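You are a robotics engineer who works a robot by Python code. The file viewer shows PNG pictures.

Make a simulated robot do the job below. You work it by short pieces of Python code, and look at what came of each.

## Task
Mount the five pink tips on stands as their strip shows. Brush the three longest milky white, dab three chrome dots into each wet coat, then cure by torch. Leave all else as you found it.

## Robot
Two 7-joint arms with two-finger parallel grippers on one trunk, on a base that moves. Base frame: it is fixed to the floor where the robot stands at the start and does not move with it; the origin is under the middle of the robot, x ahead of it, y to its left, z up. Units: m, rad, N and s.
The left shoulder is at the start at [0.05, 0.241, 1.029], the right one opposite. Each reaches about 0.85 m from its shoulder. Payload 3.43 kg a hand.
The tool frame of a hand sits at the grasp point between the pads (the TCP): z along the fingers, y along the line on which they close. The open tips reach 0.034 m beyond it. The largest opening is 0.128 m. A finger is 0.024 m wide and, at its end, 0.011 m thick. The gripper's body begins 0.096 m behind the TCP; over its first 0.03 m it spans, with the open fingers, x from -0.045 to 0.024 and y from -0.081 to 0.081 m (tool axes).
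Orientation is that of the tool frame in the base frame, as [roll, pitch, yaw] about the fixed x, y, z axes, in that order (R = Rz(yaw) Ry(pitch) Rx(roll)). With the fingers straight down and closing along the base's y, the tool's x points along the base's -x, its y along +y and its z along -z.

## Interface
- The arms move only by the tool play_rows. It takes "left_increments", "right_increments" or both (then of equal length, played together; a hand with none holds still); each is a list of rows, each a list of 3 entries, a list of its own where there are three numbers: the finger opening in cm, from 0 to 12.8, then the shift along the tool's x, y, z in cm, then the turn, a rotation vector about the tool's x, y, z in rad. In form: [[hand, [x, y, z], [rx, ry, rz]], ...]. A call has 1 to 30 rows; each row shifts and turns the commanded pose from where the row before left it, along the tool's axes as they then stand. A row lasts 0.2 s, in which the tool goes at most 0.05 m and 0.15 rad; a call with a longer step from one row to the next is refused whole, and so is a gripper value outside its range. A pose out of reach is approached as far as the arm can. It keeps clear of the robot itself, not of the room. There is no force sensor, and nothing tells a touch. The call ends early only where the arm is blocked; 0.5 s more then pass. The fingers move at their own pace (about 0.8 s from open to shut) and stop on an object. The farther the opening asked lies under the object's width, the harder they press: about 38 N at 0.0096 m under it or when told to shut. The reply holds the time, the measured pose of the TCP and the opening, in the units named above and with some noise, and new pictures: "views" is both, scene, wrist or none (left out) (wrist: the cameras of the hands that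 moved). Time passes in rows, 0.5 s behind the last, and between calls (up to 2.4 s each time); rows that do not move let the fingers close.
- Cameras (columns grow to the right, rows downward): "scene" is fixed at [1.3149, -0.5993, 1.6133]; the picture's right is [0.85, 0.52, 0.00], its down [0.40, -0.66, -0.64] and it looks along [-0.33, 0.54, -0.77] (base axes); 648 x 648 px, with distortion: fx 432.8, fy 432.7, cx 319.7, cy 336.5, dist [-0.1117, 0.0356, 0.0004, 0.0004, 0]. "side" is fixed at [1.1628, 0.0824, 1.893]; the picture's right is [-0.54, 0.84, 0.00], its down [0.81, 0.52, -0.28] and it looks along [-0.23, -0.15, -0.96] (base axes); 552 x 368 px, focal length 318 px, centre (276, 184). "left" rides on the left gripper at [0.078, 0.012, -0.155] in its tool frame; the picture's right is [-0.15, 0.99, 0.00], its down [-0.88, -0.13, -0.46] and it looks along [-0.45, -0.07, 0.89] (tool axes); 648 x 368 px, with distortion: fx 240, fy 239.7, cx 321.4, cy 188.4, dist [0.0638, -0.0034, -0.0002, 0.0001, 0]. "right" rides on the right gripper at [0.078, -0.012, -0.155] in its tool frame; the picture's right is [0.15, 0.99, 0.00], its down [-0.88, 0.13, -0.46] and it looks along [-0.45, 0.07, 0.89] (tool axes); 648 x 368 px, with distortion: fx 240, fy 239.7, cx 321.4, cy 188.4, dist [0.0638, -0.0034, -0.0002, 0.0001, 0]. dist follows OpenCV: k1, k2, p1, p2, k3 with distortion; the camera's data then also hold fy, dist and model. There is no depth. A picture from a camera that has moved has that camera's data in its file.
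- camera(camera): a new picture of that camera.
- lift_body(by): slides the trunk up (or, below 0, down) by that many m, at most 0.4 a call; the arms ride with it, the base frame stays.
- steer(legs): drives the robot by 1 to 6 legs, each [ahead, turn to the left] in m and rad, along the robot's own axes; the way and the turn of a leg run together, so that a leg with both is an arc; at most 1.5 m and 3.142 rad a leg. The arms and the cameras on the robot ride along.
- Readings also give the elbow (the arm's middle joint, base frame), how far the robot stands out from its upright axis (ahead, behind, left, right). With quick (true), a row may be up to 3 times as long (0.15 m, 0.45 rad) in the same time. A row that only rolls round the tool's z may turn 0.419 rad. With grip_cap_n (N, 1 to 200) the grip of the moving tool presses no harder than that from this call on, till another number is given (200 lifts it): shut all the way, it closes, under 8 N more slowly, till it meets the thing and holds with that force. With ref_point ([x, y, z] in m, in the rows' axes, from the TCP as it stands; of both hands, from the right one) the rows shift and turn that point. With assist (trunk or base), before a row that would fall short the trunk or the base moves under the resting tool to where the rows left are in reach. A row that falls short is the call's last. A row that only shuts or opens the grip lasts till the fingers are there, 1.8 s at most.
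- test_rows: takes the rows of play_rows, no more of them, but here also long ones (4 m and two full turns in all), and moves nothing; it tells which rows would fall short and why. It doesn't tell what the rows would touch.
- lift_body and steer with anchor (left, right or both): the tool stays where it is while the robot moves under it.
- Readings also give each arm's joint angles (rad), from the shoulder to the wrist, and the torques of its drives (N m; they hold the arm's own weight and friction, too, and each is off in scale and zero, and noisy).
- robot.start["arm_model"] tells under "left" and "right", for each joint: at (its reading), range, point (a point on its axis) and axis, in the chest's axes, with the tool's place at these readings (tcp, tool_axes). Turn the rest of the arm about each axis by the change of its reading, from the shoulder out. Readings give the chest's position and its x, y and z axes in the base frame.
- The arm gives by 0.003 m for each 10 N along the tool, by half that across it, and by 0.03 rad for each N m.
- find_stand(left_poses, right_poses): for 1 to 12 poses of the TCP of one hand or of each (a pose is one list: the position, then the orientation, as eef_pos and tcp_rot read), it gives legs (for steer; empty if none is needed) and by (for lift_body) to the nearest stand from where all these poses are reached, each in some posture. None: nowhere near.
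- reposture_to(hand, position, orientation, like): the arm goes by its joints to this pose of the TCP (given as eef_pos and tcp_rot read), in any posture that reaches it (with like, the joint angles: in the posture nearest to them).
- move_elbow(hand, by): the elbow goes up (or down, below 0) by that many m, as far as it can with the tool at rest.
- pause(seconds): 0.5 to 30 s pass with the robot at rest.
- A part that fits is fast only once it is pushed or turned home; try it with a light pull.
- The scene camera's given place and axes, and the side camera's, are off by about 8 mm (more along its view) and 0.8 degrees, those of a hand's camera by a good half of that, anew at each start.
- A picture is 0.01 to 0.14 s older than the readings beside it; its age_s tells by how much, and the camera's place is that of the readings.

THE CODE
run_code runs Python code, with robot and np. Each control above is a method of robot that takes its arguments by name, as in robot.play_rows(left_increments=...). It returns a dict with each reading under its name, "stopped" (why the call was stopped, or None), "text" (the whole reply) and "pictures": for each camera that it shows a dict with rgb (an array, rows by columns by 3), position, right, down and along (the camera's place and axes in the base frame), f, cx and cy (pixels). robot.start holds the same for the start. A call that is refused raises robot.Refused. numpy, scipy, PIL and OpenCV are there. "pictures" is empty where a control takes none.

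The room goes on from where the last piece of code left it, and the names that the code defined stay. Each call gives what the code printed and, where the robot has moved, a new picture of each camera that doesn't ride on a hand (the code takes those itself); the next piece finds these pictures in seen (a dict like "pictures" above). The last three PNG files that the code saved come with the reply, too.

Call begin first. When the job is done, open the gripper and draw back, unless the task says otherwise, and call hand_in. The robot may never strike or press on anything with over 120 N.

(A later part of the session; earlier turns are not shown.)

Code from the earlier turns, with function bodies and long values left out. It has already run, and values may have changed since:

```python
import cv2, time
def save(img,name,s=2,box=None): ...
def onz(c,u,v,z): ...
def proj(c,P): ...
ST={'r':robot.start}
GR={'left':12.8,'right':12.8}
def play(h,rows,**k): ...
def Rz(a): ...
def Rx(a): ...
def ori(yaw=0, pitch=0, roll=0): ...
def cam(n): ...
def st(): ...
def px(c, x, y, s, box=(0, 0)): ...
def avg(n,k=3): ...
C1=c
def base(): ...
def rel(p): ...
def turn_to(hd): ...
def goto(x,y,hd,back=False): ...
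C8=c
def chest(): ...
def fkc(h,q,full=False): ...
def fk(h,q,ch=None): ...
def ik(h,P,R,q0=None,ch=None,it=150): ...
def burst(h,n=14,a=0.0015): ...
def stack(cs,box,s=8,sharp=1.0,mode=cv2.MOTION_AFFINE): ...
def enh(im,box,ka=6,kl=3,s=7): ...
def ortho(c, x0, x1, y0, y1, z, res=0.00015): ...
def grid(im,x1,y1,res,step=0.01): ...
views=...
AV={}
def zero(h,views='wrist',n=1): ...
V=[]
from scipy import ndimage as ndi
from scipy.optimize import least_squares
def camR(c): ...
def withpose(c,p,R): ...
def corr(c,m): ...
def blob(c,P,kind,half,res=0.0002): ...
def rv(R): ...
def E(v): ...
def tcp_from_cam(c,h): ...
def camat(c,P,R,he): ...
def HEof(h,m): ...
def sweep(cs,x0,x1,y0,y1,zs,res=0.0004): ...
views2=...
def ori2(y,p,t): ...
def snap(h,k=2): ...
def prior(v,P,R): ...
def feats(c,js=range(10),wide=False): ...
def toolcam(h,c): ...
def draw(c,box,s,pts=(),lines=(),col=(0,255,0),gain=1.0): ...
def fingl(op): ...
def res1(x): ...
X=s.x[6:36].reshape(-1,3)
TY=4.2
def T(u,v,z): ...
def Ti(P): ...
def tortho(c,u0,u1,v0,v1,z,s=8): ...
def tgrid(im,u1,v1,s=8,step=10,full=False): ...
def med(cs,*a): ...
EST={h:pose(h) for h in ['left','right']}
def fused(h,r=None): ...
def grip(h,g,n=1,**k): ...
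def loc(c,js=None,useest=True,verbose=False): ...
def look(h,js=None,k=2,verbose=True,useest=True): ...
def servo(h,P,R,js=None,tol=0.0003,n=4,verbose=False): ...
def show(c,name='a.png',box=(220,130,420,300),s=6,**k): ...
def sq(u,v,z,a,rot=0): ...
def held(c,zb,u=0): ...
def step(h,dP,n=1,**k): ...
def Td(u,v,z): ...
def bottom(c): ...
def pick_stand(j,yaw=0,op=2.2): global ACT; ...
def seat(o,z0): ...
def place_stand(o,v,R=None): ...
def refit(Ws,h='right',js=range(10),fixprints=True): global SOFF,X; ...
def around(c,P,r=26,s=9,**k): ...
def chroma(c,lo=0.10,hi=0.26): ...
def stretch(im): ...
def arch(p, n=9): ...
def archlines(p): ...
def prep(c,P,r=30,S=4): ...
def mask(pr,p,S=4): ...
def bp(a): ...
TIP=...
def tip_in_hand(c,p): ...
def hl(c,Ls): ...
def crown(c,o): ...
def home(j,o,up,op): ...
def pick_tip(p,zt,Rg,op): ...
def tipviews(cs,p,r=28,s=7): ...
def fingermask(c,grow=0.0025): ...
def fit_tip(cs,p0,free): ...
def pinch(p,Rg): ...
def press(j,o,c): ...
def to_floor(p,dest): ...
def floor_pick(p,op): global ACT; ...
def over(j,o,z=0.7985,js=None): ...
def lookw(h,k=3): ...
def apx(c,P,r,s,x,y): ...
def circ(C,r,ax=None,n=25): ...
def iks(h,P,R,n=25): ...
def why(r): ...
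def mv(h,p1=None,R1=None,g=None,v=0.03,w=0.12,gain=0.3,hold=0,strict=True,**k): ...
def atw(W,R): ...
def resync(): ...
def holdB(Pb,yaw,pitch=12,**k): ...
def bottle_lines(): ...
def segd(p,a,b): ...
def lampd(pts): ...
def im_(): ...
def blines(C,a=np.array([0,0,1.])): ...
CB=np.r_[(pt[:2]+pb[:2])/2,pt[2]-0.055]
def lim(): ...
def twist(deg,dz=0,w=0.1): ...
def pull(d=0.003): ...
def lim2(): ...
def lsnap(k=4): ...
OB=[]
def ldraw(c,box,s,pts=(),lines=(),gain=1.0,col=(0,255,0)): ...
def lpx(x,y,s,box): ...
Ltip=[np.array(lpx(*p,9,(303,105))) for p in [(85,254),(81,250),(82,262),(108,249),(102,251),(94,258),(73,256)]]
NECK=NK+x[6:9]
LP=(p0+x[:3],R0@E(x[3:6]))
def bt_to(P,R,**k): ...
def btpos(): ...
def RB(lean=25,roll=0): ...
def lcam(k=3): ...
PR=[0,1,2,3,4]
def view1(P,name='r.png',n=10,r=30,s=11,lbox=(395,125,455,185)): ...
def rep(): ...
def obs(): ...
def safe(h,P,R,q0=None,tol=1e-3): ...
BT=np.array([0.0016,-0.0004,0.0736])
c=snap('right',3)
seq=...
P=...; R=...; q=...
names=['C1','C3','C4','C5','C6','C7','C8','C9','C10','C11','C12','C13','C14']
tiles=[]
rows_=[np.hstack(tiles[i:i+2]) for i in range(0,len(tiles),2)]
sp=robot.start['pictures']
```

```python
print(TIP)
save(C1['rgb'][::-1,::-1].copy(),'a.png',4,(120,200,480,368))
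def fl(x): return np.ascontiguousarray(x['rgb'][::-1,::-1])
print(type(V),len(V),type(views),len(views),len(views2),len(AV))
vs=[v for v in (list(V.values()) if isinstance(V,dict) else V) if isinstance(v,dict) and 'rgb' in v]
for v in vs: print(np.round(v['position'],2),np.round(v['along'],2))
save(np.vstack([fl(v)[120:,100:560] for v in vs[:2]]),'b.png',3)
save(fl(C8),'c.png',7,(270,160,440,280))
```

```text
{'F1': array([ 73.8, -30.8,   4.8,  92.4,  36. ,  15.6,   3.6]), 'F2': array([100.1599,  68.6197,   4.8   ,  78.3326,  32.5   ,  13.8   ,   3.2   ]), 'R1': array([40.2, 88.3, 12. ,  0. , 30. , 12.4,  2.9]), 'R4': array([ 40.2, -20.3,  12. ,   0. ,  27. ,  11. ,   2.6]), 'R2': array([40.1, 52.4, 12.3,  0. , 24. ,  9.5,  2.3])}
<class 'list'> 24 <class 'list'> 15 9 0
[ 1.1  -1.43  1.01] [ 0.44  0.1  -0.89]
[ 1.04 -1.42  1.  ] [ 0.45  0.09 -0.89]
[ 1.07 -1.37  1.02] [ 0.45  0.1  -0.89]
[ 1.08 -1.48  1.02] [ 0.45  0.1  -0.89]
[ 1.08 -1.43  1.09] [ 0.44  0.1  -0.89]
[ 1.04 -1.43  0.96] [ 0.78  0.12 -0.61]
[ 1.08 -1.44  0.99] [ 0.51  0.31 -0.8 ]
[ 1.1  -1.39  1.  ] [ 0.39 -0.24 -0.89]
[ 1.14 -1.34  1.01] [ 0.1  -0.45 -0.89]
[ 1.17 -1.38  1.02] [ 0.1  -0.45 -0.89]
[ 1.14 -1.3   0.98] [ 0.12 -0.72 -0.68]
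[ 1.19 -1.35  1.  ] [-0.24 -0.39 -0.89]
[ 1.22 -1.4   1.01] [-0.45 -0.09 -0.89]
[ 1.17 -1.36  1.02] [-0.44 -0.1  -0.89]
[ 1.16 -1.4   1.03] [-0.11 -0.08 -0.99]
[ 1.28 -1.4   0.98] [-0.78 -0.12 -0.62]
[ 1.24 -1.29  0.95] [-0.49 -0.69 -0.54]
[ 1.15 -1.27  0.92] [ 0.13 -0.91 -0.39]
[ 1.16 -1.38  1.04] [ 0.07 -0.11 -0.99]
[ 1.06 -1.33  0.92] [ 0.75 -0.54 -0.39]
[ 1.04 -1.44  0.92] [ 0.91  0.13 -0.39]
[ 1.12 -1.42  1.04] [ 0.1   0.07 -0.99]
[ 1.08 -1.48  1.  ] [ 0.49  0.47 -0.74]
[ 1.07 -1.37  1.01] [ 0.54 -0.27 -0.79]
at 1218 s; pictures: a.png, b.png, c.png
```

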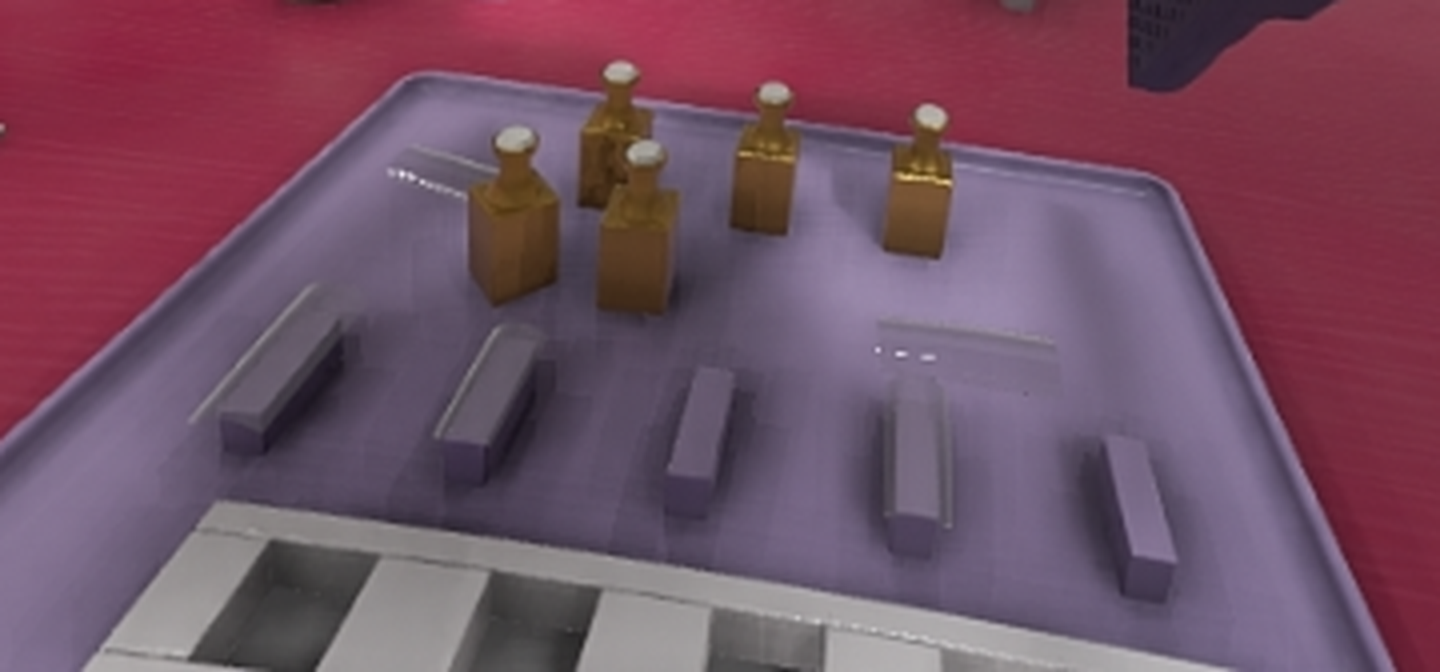

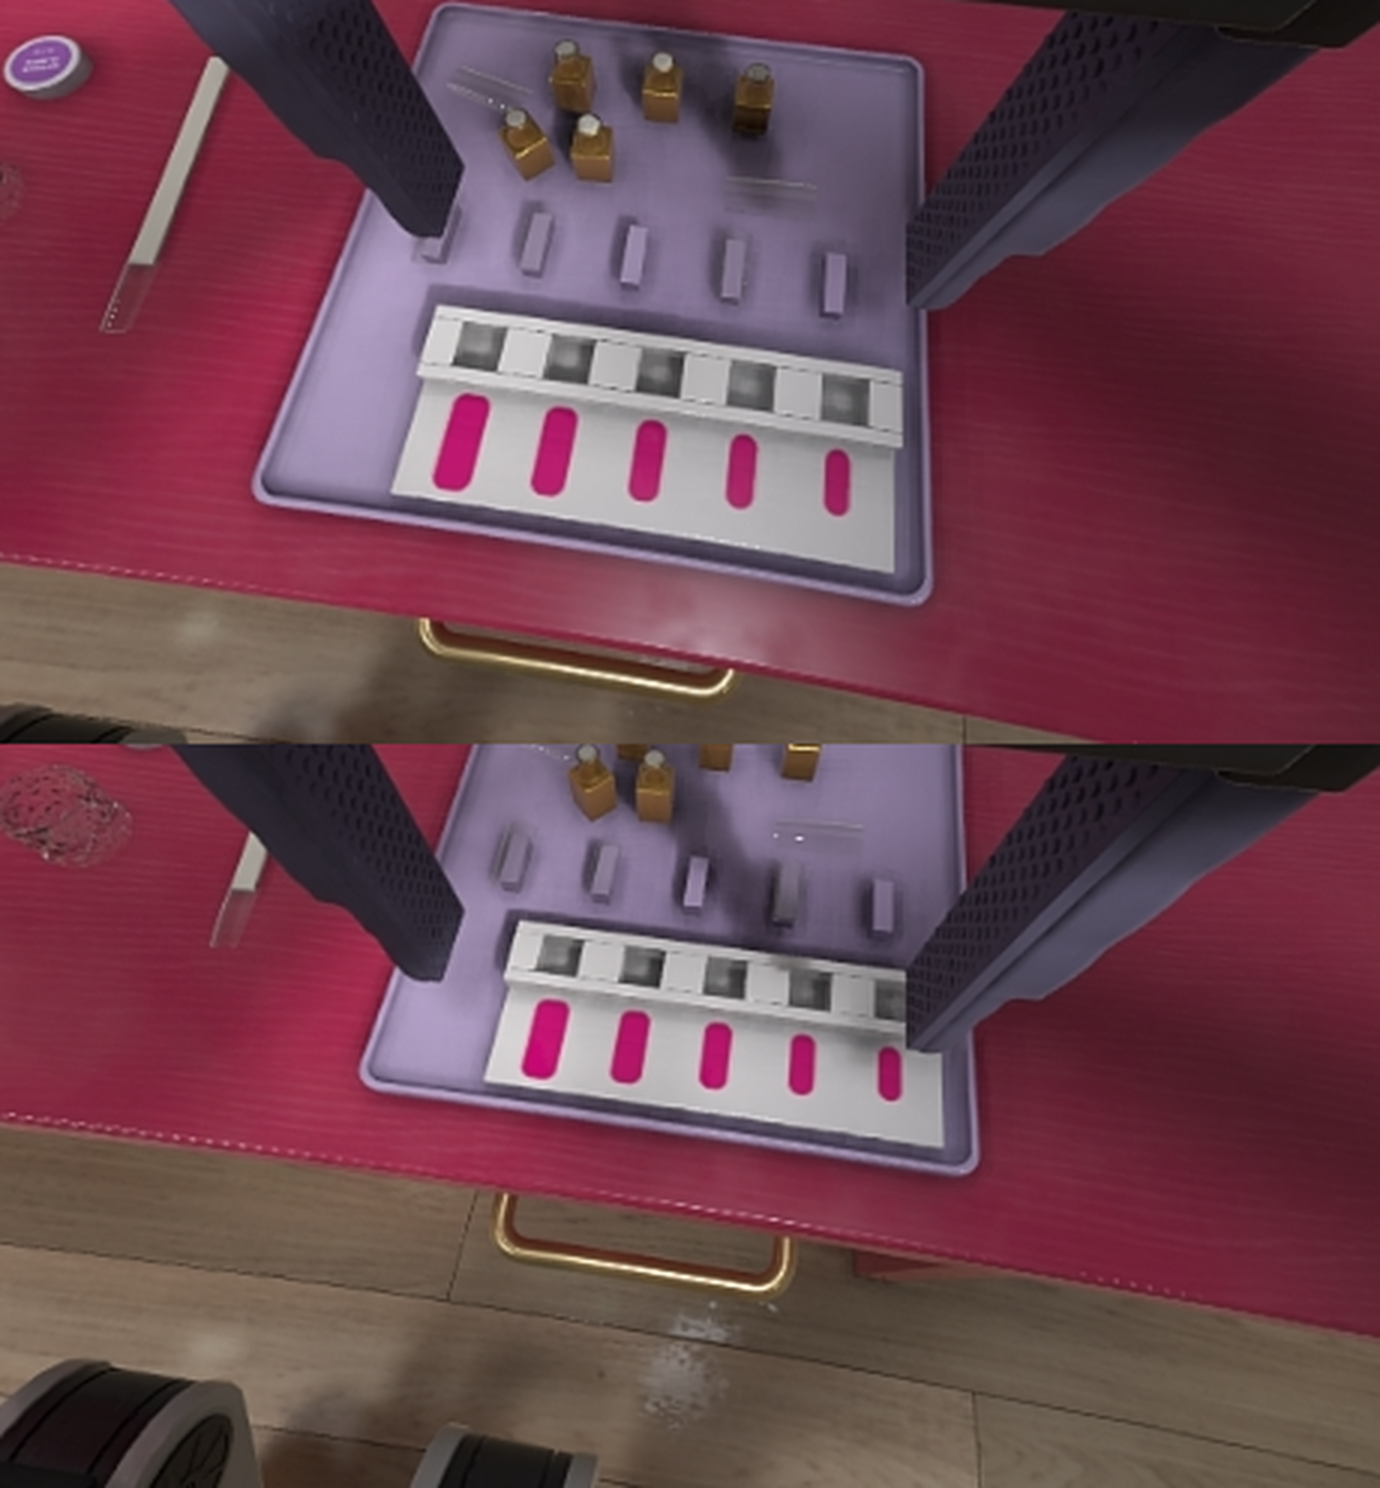

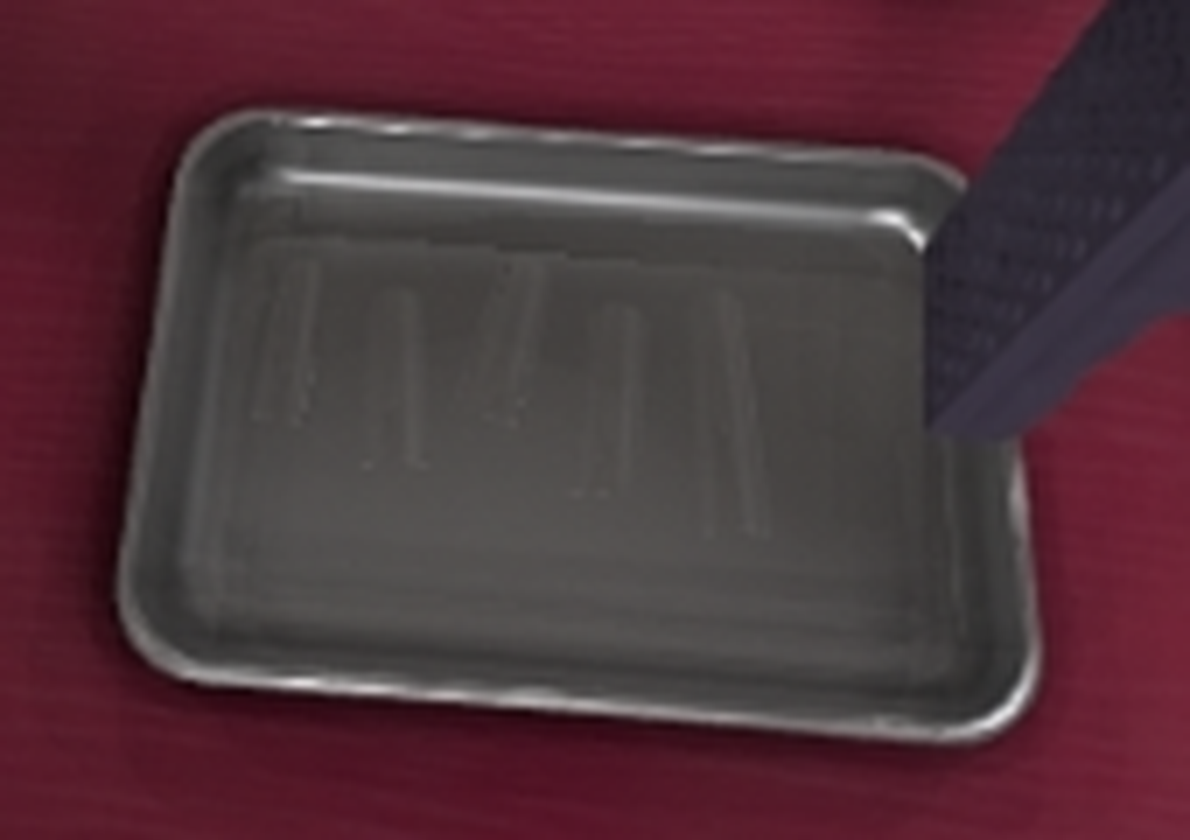

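```python
for p in [(670,430),(736,445),(392,330),(440,343)]:
    print(onz(c,*px(c,p[0],p[1],2.4),0.845).round(3))
sd=cam('side')
for p in [(12,198),(24,207),(39,211)]: print(onz(sd,*p,0.845).round(3))
q=None
for P,R in [([1.43,-1.08,0.93],ori(10,25)),([1.36,-0.88,0.98],ori(60,40)),([1.40,-0.80,0.96],ori(65,45))]:
    q,e,pts=ik('right',P,R,q);print(q.round(2),round(e,4),lampd(pts),pts[3].round(2),pts[5].round(2))
```

```text
[ 1.436 -1.006  0.845]
[ 1.448 -1.065  0.845]
[ 1.421 -0.678  0.845]
[ 1.429 -0.735  0.845]
[ 1.439 -0.805  0.845]
[ 1.439 -0.748  0.845]
[ 1.422 -0.696  0.845]
[ 1.59 -0.37 -1.57  0.33 -1.8   1.2  -2.53] 0.0106 0.36273549811318906 [ 1.09 -1.29  1.14] [ 1.32 -1.11  1.14]
[ 1.59 -0.37 -1.51  0.62 -1.74  0.87 -2.97] 0.0626 0.281352995778984 [ 1.09 -1.29  1.16] [ 1.26 -1.05  1.15]
[ 1.52 -0.37 -1.62  0.64 -1.74  0.62 -2.97] 0.1179 0.2808638631224117 [ 1.09 -1.29  1.14] [ 1.25 -1.04  1.1 ]
at 1218 s; pictures: none, as the robot has not moved
```

```python
mv('right',T(20,10,1.0),ori(TY),v=0.03)
Ws=[];Bs=[]
for P,R in [(T(25,25,0.85),ori(TY,10)),(T(0,-10,0.85),ori(TY-90,10)),(T(-35,25,0.85),ori(TY-180,12))]:
    safe('right',P,R);mv('right',P,R,v=0.025,w=0.14,hold=1)
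    Bs.append(burst('right',12));Ws.append(snap('right',3))
Wf=refit(Ws);EST['right']=(Wf[-1]['Pt'],Wf[-1]['Rt'])
LW=[(35,15.5,3.6),(32,14,3.2),(29,12.4,2.9),(26,11,2.6),(23,9.5,2.3)]
TP=[np.array([Ti(X[5+i])[0],Ti(X[5+i])[1],45.8-LW[i][2],0,*LW[i]]) for i in range(5)]
def tipview(w,bs,i,r=24,s=10,ov=True):
    u,v=proj(w,T(TP[i][0],TP[i][1],0.794));x=int(647-u);y=int(367-v);box=(x-r,y-r,x+r,y+r)
    im=np.ascontiguousarray(stack(bs+[w],box,s))
    if ov:
        for L in archlines(TP[i]):
            for P in L:
                u,v=proj(w,P);cv2.circle(im,(int(round((647-u-box[0]+0.5)*s-0.5)),int(round((367-v-box[1]+0.5)*s-0.5))),1,(0,255,0),-1)
    return im
save(np.vstack([np.hstack([tipview(w,b,i) for i in range(3)]) for w,b in zip(Wf,Bs)]),'r.png',1)
```

```text
strip shift [0.6968 0.7075 0.    ] -0.38232593928614805 nobs 20
[[-26.2497  61.4756   0.7596]
 [-25.5851  31.4861   0.7598]
 [-24.7637   1.445    0.7597]
 [-24.0593 -28.6019   0.7596]
 [-23.3592 -58.6432   0.7595]
 [  2.2461  61.3671   0.7925]
 [  2.0671  31.0854   0.7929]
 [  1.0265   1.2073   0.7935]
 [  0.878  -28.8823   0.7935]
 [ -0.201  -59.0625   0.7939]]
at 1248 s; pictures: scene, side, r.png
```

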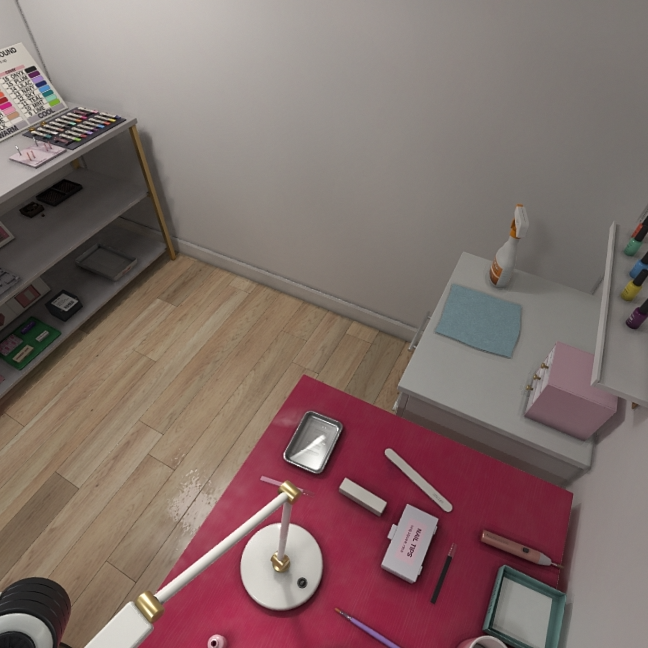

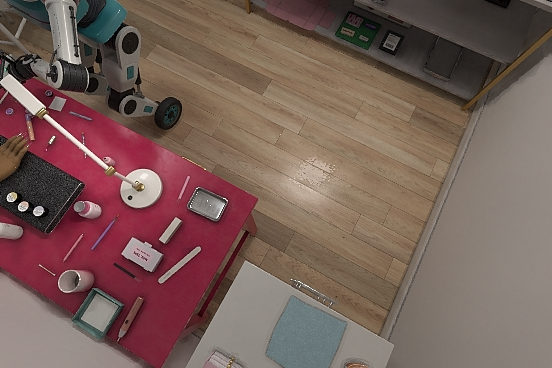

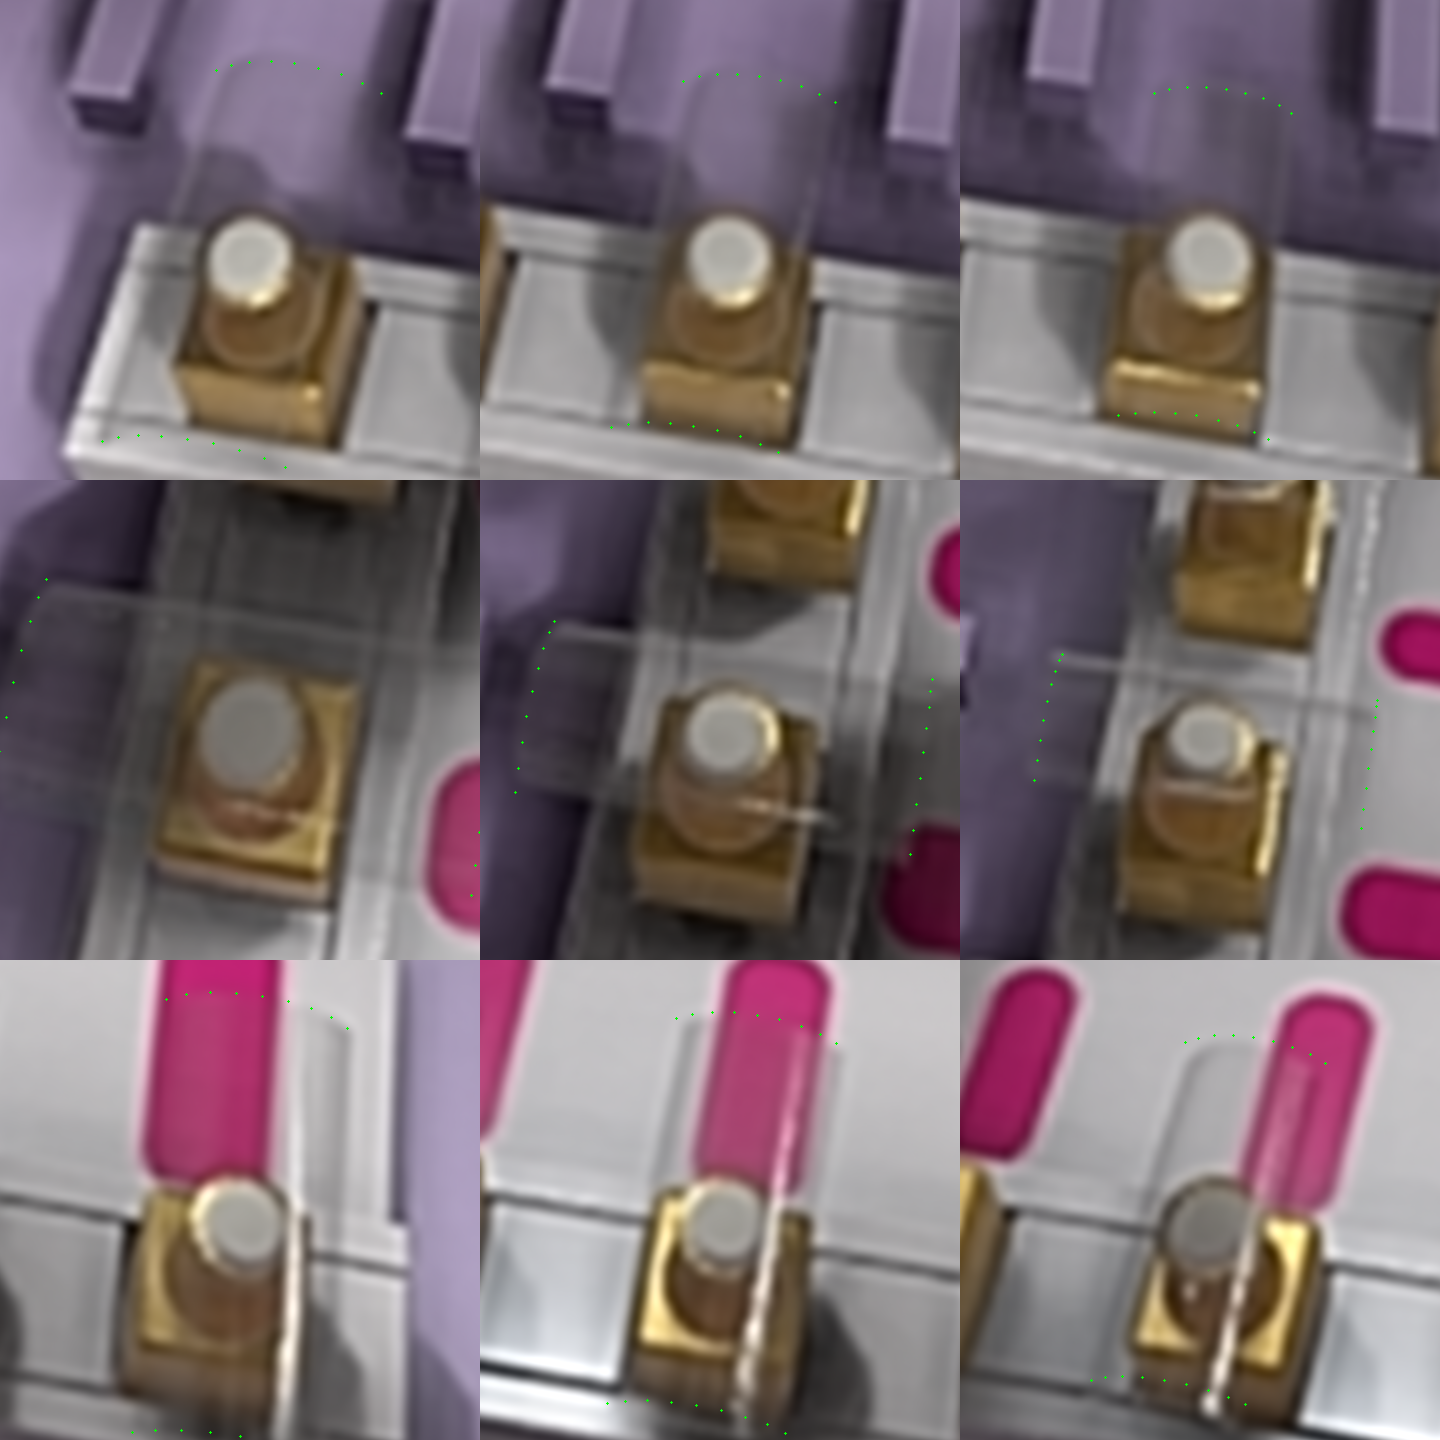

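```python
TP[2][0]+=0.5;TP[2][1]+=0.4
mv('right',T(10,30,0.98),ori(TY-110),v=0.03,w=0.14,g=3.4)
PC=np.r_[NECK[:2],CB[2]+0.0645]
mv('right',PC+[0,0,0.05],ori(-50),v=0.025,w=0.14,hold=1)
c=lookw('right')
mv('right',PC,ori(-50),v=0.01,hold=1,gain=0);c=lookw('right');mv('right',PC,ori(-50),hold=1,gain=0)
ims=[ldraw(lcam(2),(280,90,360,200),5,gain=1.4)]
print(grip('right',0,1,grip_cap_n=38));zero('right','none',2);ims.append(ldraw(lcam(2),(280,90,360,200),5,gain=1.4))
pull(0.003);ims.append(ldraw(lcam(2),(280,90,360,200),5,gain=1.4))
save(np.hstack(ims),'l.png',1)
```

```text
0.0164
pull: dz R 2.3 dz L -1.5 [0.9 0.6] [-0.4 -0.3]
at 1257 s; pictures: scene, side, l.png
```

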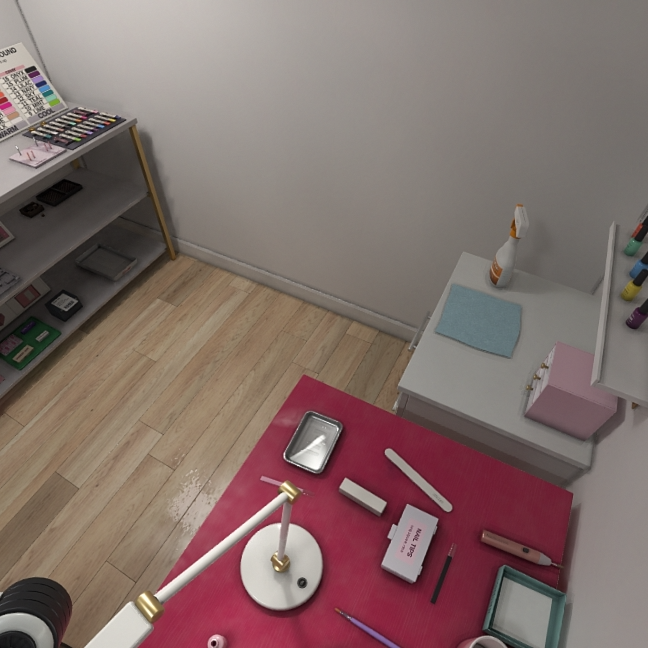

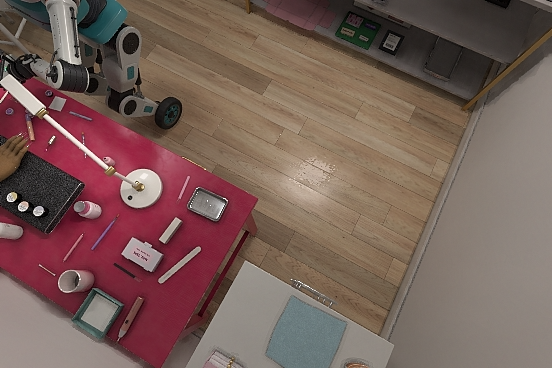

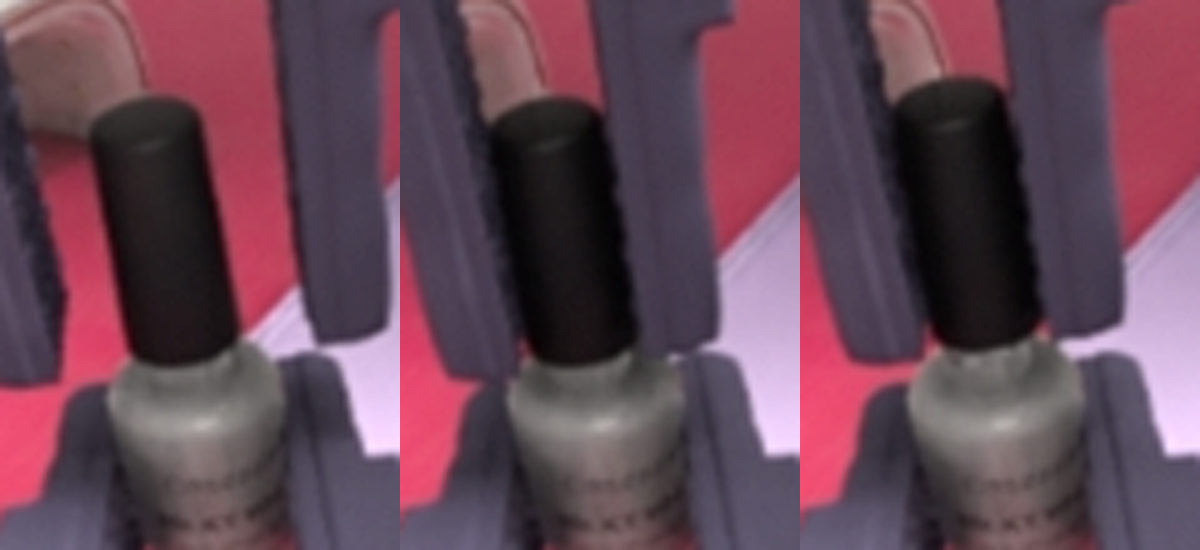

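```python
def tuft_end(lc,P,ax=np.array([0,0,-1.])):
    a=proj(lc,P);d=a-proj(lc,P-ax*0.01);d/=np.linalg.norm(d);n=np.array([d[1],-d[0]])
    s=np.arange(-12,8,0.1);t=np.arange(-10,10,0.1);S,Tt=np.meshgrid(s,t,indexing='ij')
    uv=(a+S[...,None]*d+Tt[...,None]*n).astype(np.float32)
    im=cv2.remap(lc['rgb'],uv[...,0],uv[...,1],cv2.INTER_CUBIC).astype(float)
    g=im[...,1]/im[...,0];bg=np.median(g[-25:]);fg=np.percentile(g[:90],97);m=g>(bg+fg)/2
    lb,k=ndi.label(m);sz=ndi.sum(m,lb,range(1,k+1));m=lb==1+np.argmax(sz)
    i1=np.nonzero(m.any(1))[0].max();tc=np.mean([t[m[i]].mean() for i in range(i1-40,i1-8) if m[i].any()])
    return a+s[i1]*d+tc*n
def measBT(yaws=(30,-50,-140),show=True):
    global BT
    ob=[]
    for yaw in yaws:
        mv('right',np.r_[NECK[:2],CB[2]+0.122],ori(yaw),w=0.14,v=0.02,hold=1)
        c=lookw('right');lc=lcam(4);ob.append((c,lc,tuft_end(lc,c['Pt']+c['Rt']@BT)))
    s=least_squares(lambda x:np.concatenate([proj(lc,c['Pt']+c['Rt']@x)-uv for c,lc,uv in ob]+[(x-BT)/0.004]),BT,x_scale=0.001)
    BT=s.x;print('BT',BT,s.fun.round(1))
    if show: save(np.hstack([ldraw(lc,(295,70,335,170),6,gain=1.6,pts=[c['Pt']+c['Rt']@BT,NECK]) for c,lc,uv in ob]),'l2.png',1)
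print([ (tuft_end(o[2],o[1]['Pt']+o[1]['Rt']@np.array([0,0,0.0732]))-l).round(1) for o,l in zip([(o[0],o[1],withpose(o[2],*LP)) for o in OB],Ltip)])
BT=np.array([0,0,0.073])
mv('right',PC+[0,0,0.055],ori(-50),v=0.005,gain=0.2)
measBT((-140,-50,30))
```

```text
[array([ 0.8, -0.6]), array([ 0.8, -1.1]), array([ 0.1, -0.6]), array([ 0.2, -0.5]), array([ 0.3, -0.5]), array([ 0.9, -1.3]), array([ 0.9, -0.7])]
BT [-0.0001 -0.0002  0.0717] [-2.1  0.8 -0.1  0.3 -2.4 -0.2 -0.  -0.1 -0.3]
at 1269 s; pictures: scene, side, l2.png
```

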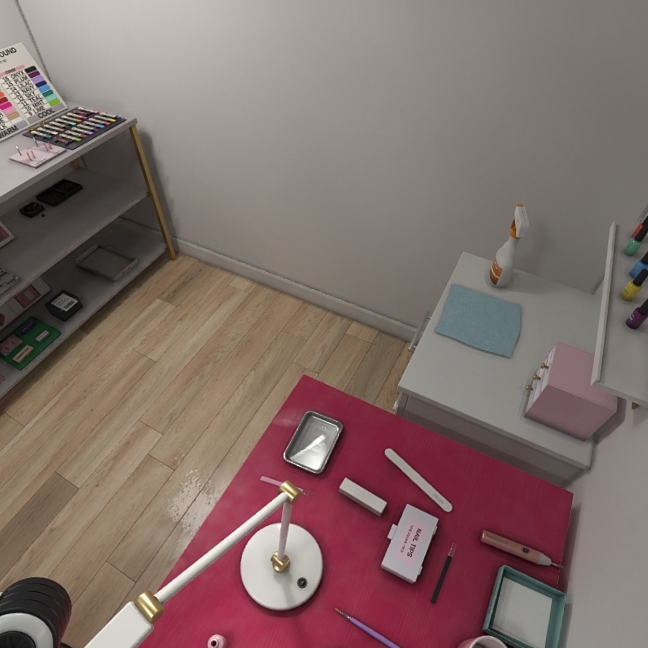

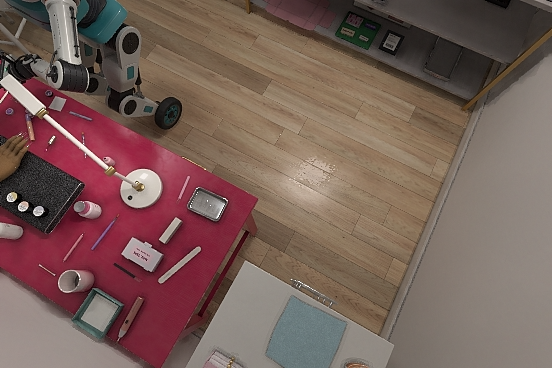

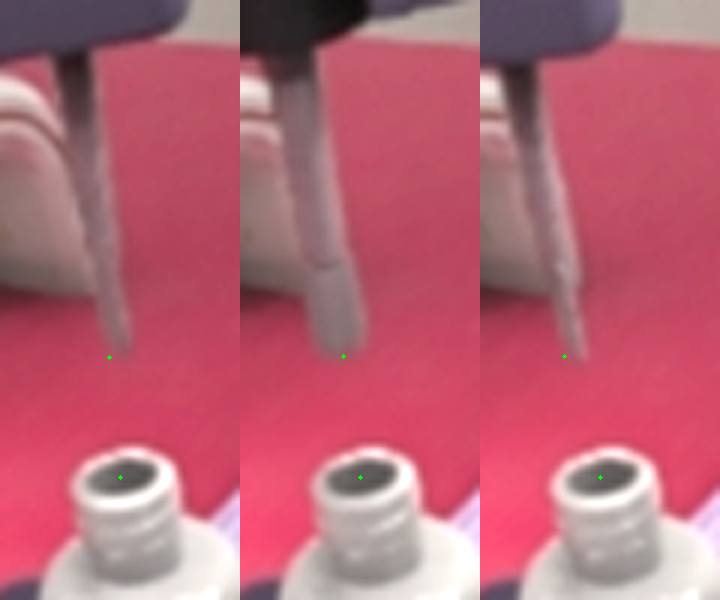

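```python
BT=np.array([0,-0.0002,0.0722])
def neck_seen(c):
    res=0.0002;h=0.008;o=ortho(c,NECK[0]-h,NECK[0]+h,NECK[1]-h,NECK[1]+h,NECK[2],res).astype(float).mean(2)
    N=o.shape[0];yy,xx=np.mgrid[:N,:o.shape[1]];best=None
    g=ndi.gaussian_filter(o,1)
    a=np.linspace(0,2*np.pi,36,endpoint=False)
    for dy in np.arange(-12,12.1,1):
        for dx in np.arange(-12,12.1,1):
            cy,cx=N/2+dy,N/2+dx
            f=lambda r:ndi.map_coordinates(g,[cy+r/res*np.sin(a),cx+r/res*np.cos(a)],order=1,mode='nearest')
            sc=np.sqrt(np.clip(f(0.0047)-f(0.0031),0,None)).sum()
            if best is None or sc>best[0]:best=(sc,cy,cx)
    return np.array([NECK[0]+h-best[1]*res,NECK[1]+h-best[2]*res,NECK[2]])
print([((neck_seen(o[1])-NECK)*1000)[:2].round(1) for o in OB])
RDP=ori(TY)
def dip(depth=0.0385,show=False):
    P=btpos()
    if np.linalg.norm(P[:2]-NECK[:2])>0.02:
        if P[2]<0.83: bt_to(np.r_[P[:2],0.835],EST['right'][1],v=0.03)
        bt_to(NECK+Td(-15,-45,18),RDP,v=0.04)
    bt_to(NECK+[0,0,0.018],RDP,v=0.025,hold=1)
    c=lookw('right',2);n=neck_seen(c)
    bt_to(n+[0,0,0.002],RDP,v=0.008,gain=0)
    bt_to(n+[0,0,-0.004],RDP,v=0.003,gain=0,strict=False)
    z=(fused('right')[0]+RDP@BT-n)[2]
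    if z>-0.0018:
        im=ldraw(lcam(2),(290,90,350,180),6,gain=1.4);step('right',[0,0,0.01],2);save(im,'l.png',1);raise RuntimeError('tuft did not enter %.4f'%z)
    bt_to(n+[0,0,-0.031],RDP,v=0.01,gain=0);bt_to(n+[0,0,-depth],RDP,v=0.004,gain=0,hold=3,strict=False)
    z=(fused('right')[0]+RDP@BT-n)[2];print('dip: neck off',((n-NECK)*1000)[:2].round(1),'depth %.1f'%(z*1000),'t',ST['r']['clock'])
    bt_to(n+[0,0,0.018],RDP,v=0.01,gain=0)
def totip(i,R,u=0):
    p=TP[i];bt_to(NECK+Td(-15,-45,15),RDP,v=0.04);bt_to(T(p[0]+u,p[1],0.815),R,v=0.035)
mv('right',np.r_[NECK[:2],CB[2]+0.124],RDP,w=0.14)
dip()
totip(0,RB(15))
p=TP[0]
bt_to(T(p[0],p[1],0.801),RB(15),v=0.006,hold=1);c=look('right',PR)
bt_to(T(p[0],p[1],0.798),RB(15),v=0.002,hold=1,gain=0);c=look('right',PR);print(Ti(btpos()),c['tq'])
for i in range(4):
    step('right',[0,0,-0.001]);c=loc(snap('right',1),PR,False);print(round(btpos()[2],4),Ti(c['Pt']+c['Rt']@BT).round(4),c['tq'],c['nf'])
step('right',[0,0,0.007],2)
```

```text
[array([-0.3, -0.3]), array([-0.5,  0.3]), array([-0.3,  0.3]), array([-0.1,  0.3]), array([-0.3,  0.1]), array([0.1, 0.3]), array([ 0.9, -0.7])]
dip: neck off [-0.3 -0.7] depth -37.5 t 1275.2
loc [21.6567 62.348   0.8706] est diff [ 0.5   0.65 -0.35] feat [0, 1, 2, 3] rms 0.92
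loc [20.4088 61.3413  0.8681] est diff [-0.51 -0.26  0.34] feat [0, 1, 2, 3] rms 0.73
[ 1.6464 61.5605  0.7984] [12.02  1.08  6.21  0.81  0.36  0.1   0.08]
0.7974 [ 1.754  61.5556  0.7971] [12.14  0.69  6.43  0.87  0.38  0.07  0.08] [0, 1, 2, 3]
0.7964 [ 0.7074 61.2146  0.7962] [11.83  1.26  6.29  0.51  0.35  0.07  0.05] [0, 1, 2, 3]
0.7954 [ 0.8816 61.1103  0.7961] [11.05  0.62  5.76  0.53  0.21  0.01  0.06] [0, 1, 2, 3]
0.7944 [ 0.7149 61.2107  0.7961] [11.19  0.66  5.86  0.69  0.24 -0.03  0.08] [0, 1, 2, 3]
at 1287 s; pictures: scene, side
```

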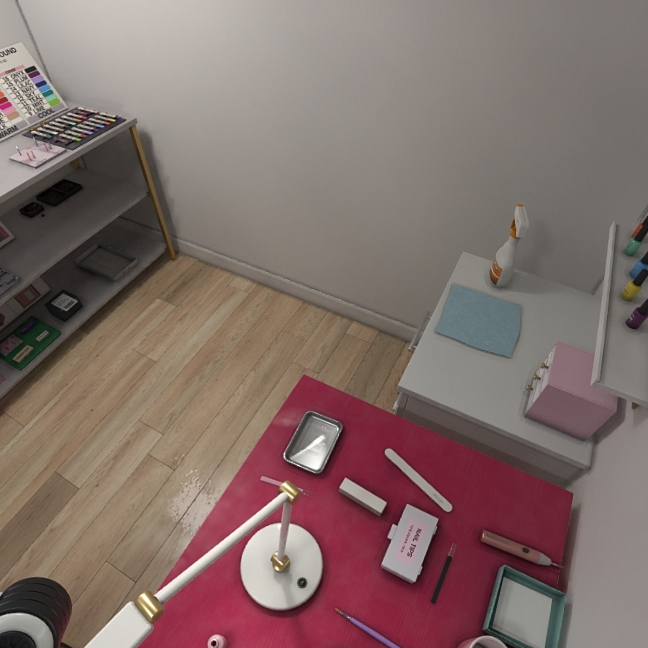

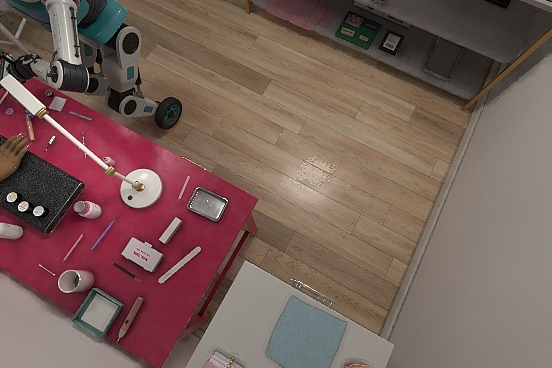

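```python
ZC=[0.7961]*5
def path(pts,v=0.0015):
    P,R=EST['right'];rows=[];cur=P+R@BT
    for p in pts:
        d=np.array(p)-cur;n=max(1,int(np.ceil(np.linalg.norm(d)/v-1e-6)));rows+=[[GR['right'],(R.T@d*100/n).tolist(),[0,0,0]]]*n;cur=np.array(p)
    r=play('right',rows);EST['right']=(cur-R@BT,R);return r
def surf(i,s,phi,h=0):
    u,v,_,_,L,Wd,H=TP[i];r=(Wd*Wd/4+H*H)/(2*H);a=np.radians(phi)
    return T(u+s,v+(r+h)*np.sin(a),ZC[i]+(-r+(r+h)*np.cos(a))/1000)
def stroke(i,phi,d,dep=0.5,watch=None,lean=15):
    L=TP[i][4];R=RB(lean,-phi/2);s0=-1.5*d
    bt_to(surf(i,s0,phi,3.5),R,v=0.006,hold=1);c=look('right',PR,k=1,verbose=False)
    e0=(Rz(-TY)@(btpos()-surf(i,s0,phi,3.5))*1000).round(1)
    dz=lambda s:np.array([0,0,-0.11*max(0,s-7)/1000])
    pts=[surf(i,s0,phi,1.0),surf(i,s0+0.5*d,phi,-dep),surf(i,7*d,phi,-dep)]
    s1=L/2-1;s2=L/2+2.5
    end=[surf(i,s2*d,phi,-dep)+dz(s2),surf(i,(s2+1)*d,phi,3)]
    if watch is not None:
        path(pts);c=loc(snap('right',1),PR,False);lc=lcam(2);watch.append((c,lc,i));a=(Ti(c['Pt']+c['Rt']@BT).round(4),c['tq'][[0,2]])
        path([surf(i,s1*d,phi,-dep)+dz(s1)]);c=loc(snap('right',1),PR,False);lc=lcam(2);watch.append((c,lc,i))
        print('stroke',i,phi,d,e0,a,Ti(c['Pt']+c['Rt']@BT).round(4),c['tq'][[0,2]])
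        path(end)
    else:
        path(pts+end);print('stroke',i,phi,d,e0,c['nf'])
def showwatch(w,name='r0.png',s=6):
    A=[around(c,surf(i,0,0),28,s) for c,lc,i in w];B=[]
    for c,lc,i in w:
        u,v=proj(lc,surf(i,0,0));u=int(u);v=int(v);B.append(ldraw(lc,(u-28,v-24,u+28,v+32),s,gain=1.2))
    save(np.vstack([np.hstack(A),np.hstack(B)]),name,1)
w=[]
stroke(0,0,1,watch=w);stroke(0,0,-1,watch=w)
showwatch(w)
bt_to(T(25,60.6,0.812),RB(0),v=0.01)
view1(surf(0,0,0));
```

```text
stroke 0 0 1 [-0.9 -1.1  0.2] (array([ 8.5367, 61.741 ,  0.7959]), array([11.75,  5.79])) [17.2712 62.7554  0.7947] [11.38  5.53]
stroke 0 0 -1 [-0.1  0.4 -0.2] (array([-4.3769, 62.0517,  0.7959]), array([11.95,  6.17])) [-13.8916  61.1338   0.7948] [11.76  6.18]
loc [24.4714 60.7003  0.8841] est diff [-0.88 -0.03 -0.44] feat [0, 1, 2, 3] rms 0.78
at 1310 s; pictures: scene, side, r0.png, r.png
```

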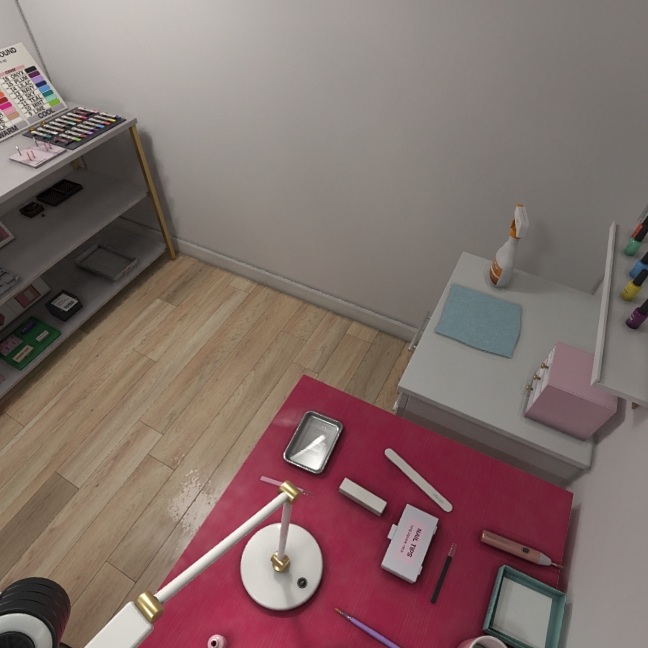

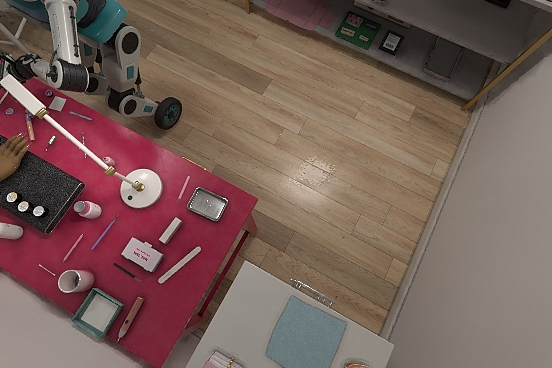

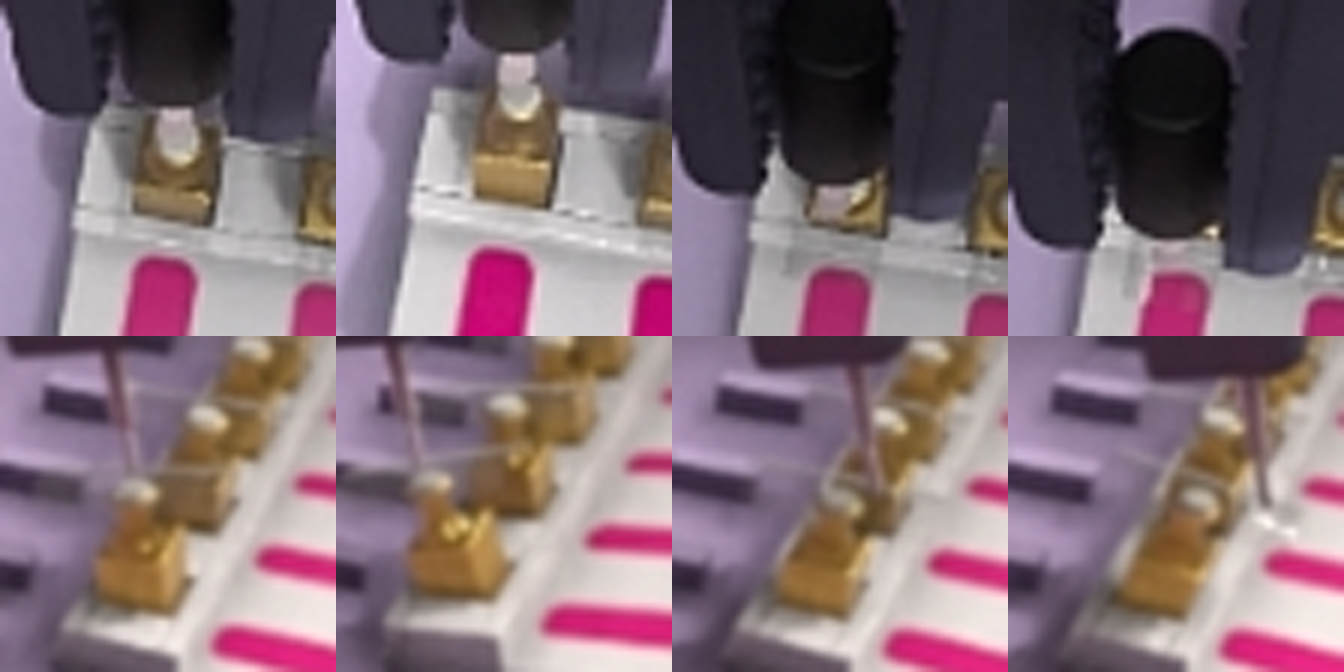

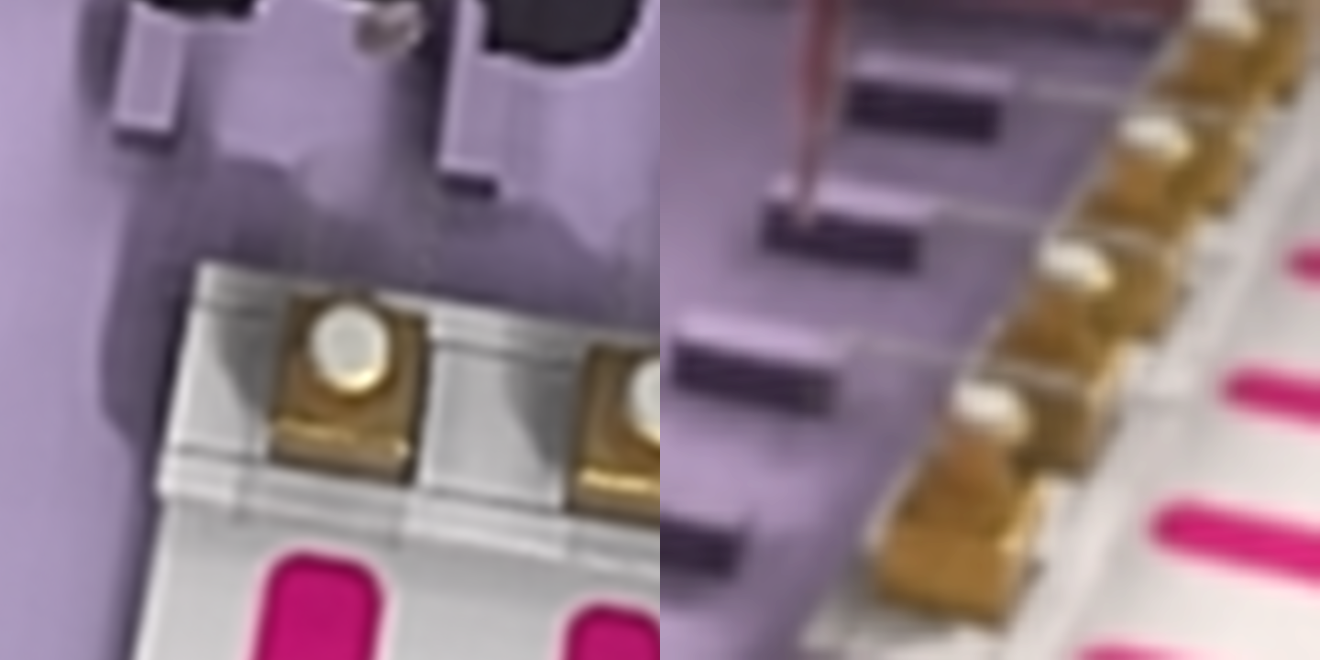

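```python
def stroke(i,phi,dep=0.5,watch=None,lean=-10):
    L=TP[i][4];R=RB(lean,-phi/2);s0=L/2+1.0
    safe('right',surf(i,-L/2-4,phi,6)-R@BT,R)
    if btpos()[2]<0.7985: raise RuntimeError('too low')
    bt_to(surf(i,s0,phi,3.5)+[0,0,0.002],R,v=0.012,hold=1);c=look('right',PR,k=1,verbose=False)
    e0=(Rz(-TY)@(btpos()-surf(i,s0,phi,3.5))*1000-[0,0,2]).round(1)
    dz=lambda s:np.array([0,0,-0.08*max(0,-s-7)/1000])
    legs=[[surf(i,s0,phi,1.2),surf(i,s0-2,phi,-dep),surf(i,L/2-5,phi,-dep)],[surf(i,3,phi,-dep)],[surf(i,-1,phi,-dep+0.3),surf(i,-7,phi,-dep)],[surf(i,-L/2+1,phi,-dep)+dz(-L/2+1)],[surf(i,-L/2-1.5,phi,-dep)+dz(-L/2-1.5),surf(i,-L/2-2.5,phi,2.5)+[0,0,0.001],surf(i,-L/2-2.5,phi,2.5)+[0,0,0.005]]]
    print('stroke',i,phi,e0,c['nf'])
    if watch is not None:
        for l in legs[:-1]:
            path(l);c=loc(snap('right',1),PR,False);lc=lcam(2);watch.append((c,lc,i));print('   ',Ti(btpos()).round(4),Ti(c['Pt']+c['Rt']@BT).round(4),c['tq'][[0,2]])
        path(legs[-1])
    else: path(sum(legs,[]))
for ph in (-38,0,38):
    R=RB(-10,-ph/2);print(safe('right',surf(0,-22,ph,6)-R@BT,R).round(2),safe('right',surf(2,-22,ph,6)-R@BT,R).round(2))
w=[]
stroke(0,0,watch=w)
showwatch(w)
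```

```text
[ 1.24  1.3  -1.41  2.37 -1.73  1.15 -2.07] [ 1.24  1.48 -1.41  2.32 -1.6   1.11 -2.33]
[ 1.41  0.89 -1.51  2.37 -1.86  1.57 -1.69] [ 1.39  1.13 -1.49  2.4  -1.85  1.51 -1.9 ]
[ 1.47  0.46 -1.65  2.2  -1.85  1.87 -1.47] [ 1.47  0.69 -1.66  2.31 -1.9   1.84 -1.6 ]
stroke 0 0 [ 0.2 -0.1  0.1] [0, 1, 2, 3]
    [14.7461 61.3671  0.7956] [15.8458 62.0837  0.7961] [9.61 5.56]
    [ 5.2461 61.3671  0.7956] [ 6.4786 61.0312  0.7964] [9.56 5.81]
    [-4.7539 61.3671  0.7956] [-4.3842 61.4409  0.7958] [9.71 5.49]
    [-14.2539  61.3671   0.7948] [-13.961   61.2974   0.795 ] [9.2  5.14]
at 1323 s; pictures: scene, side, r0.png
```

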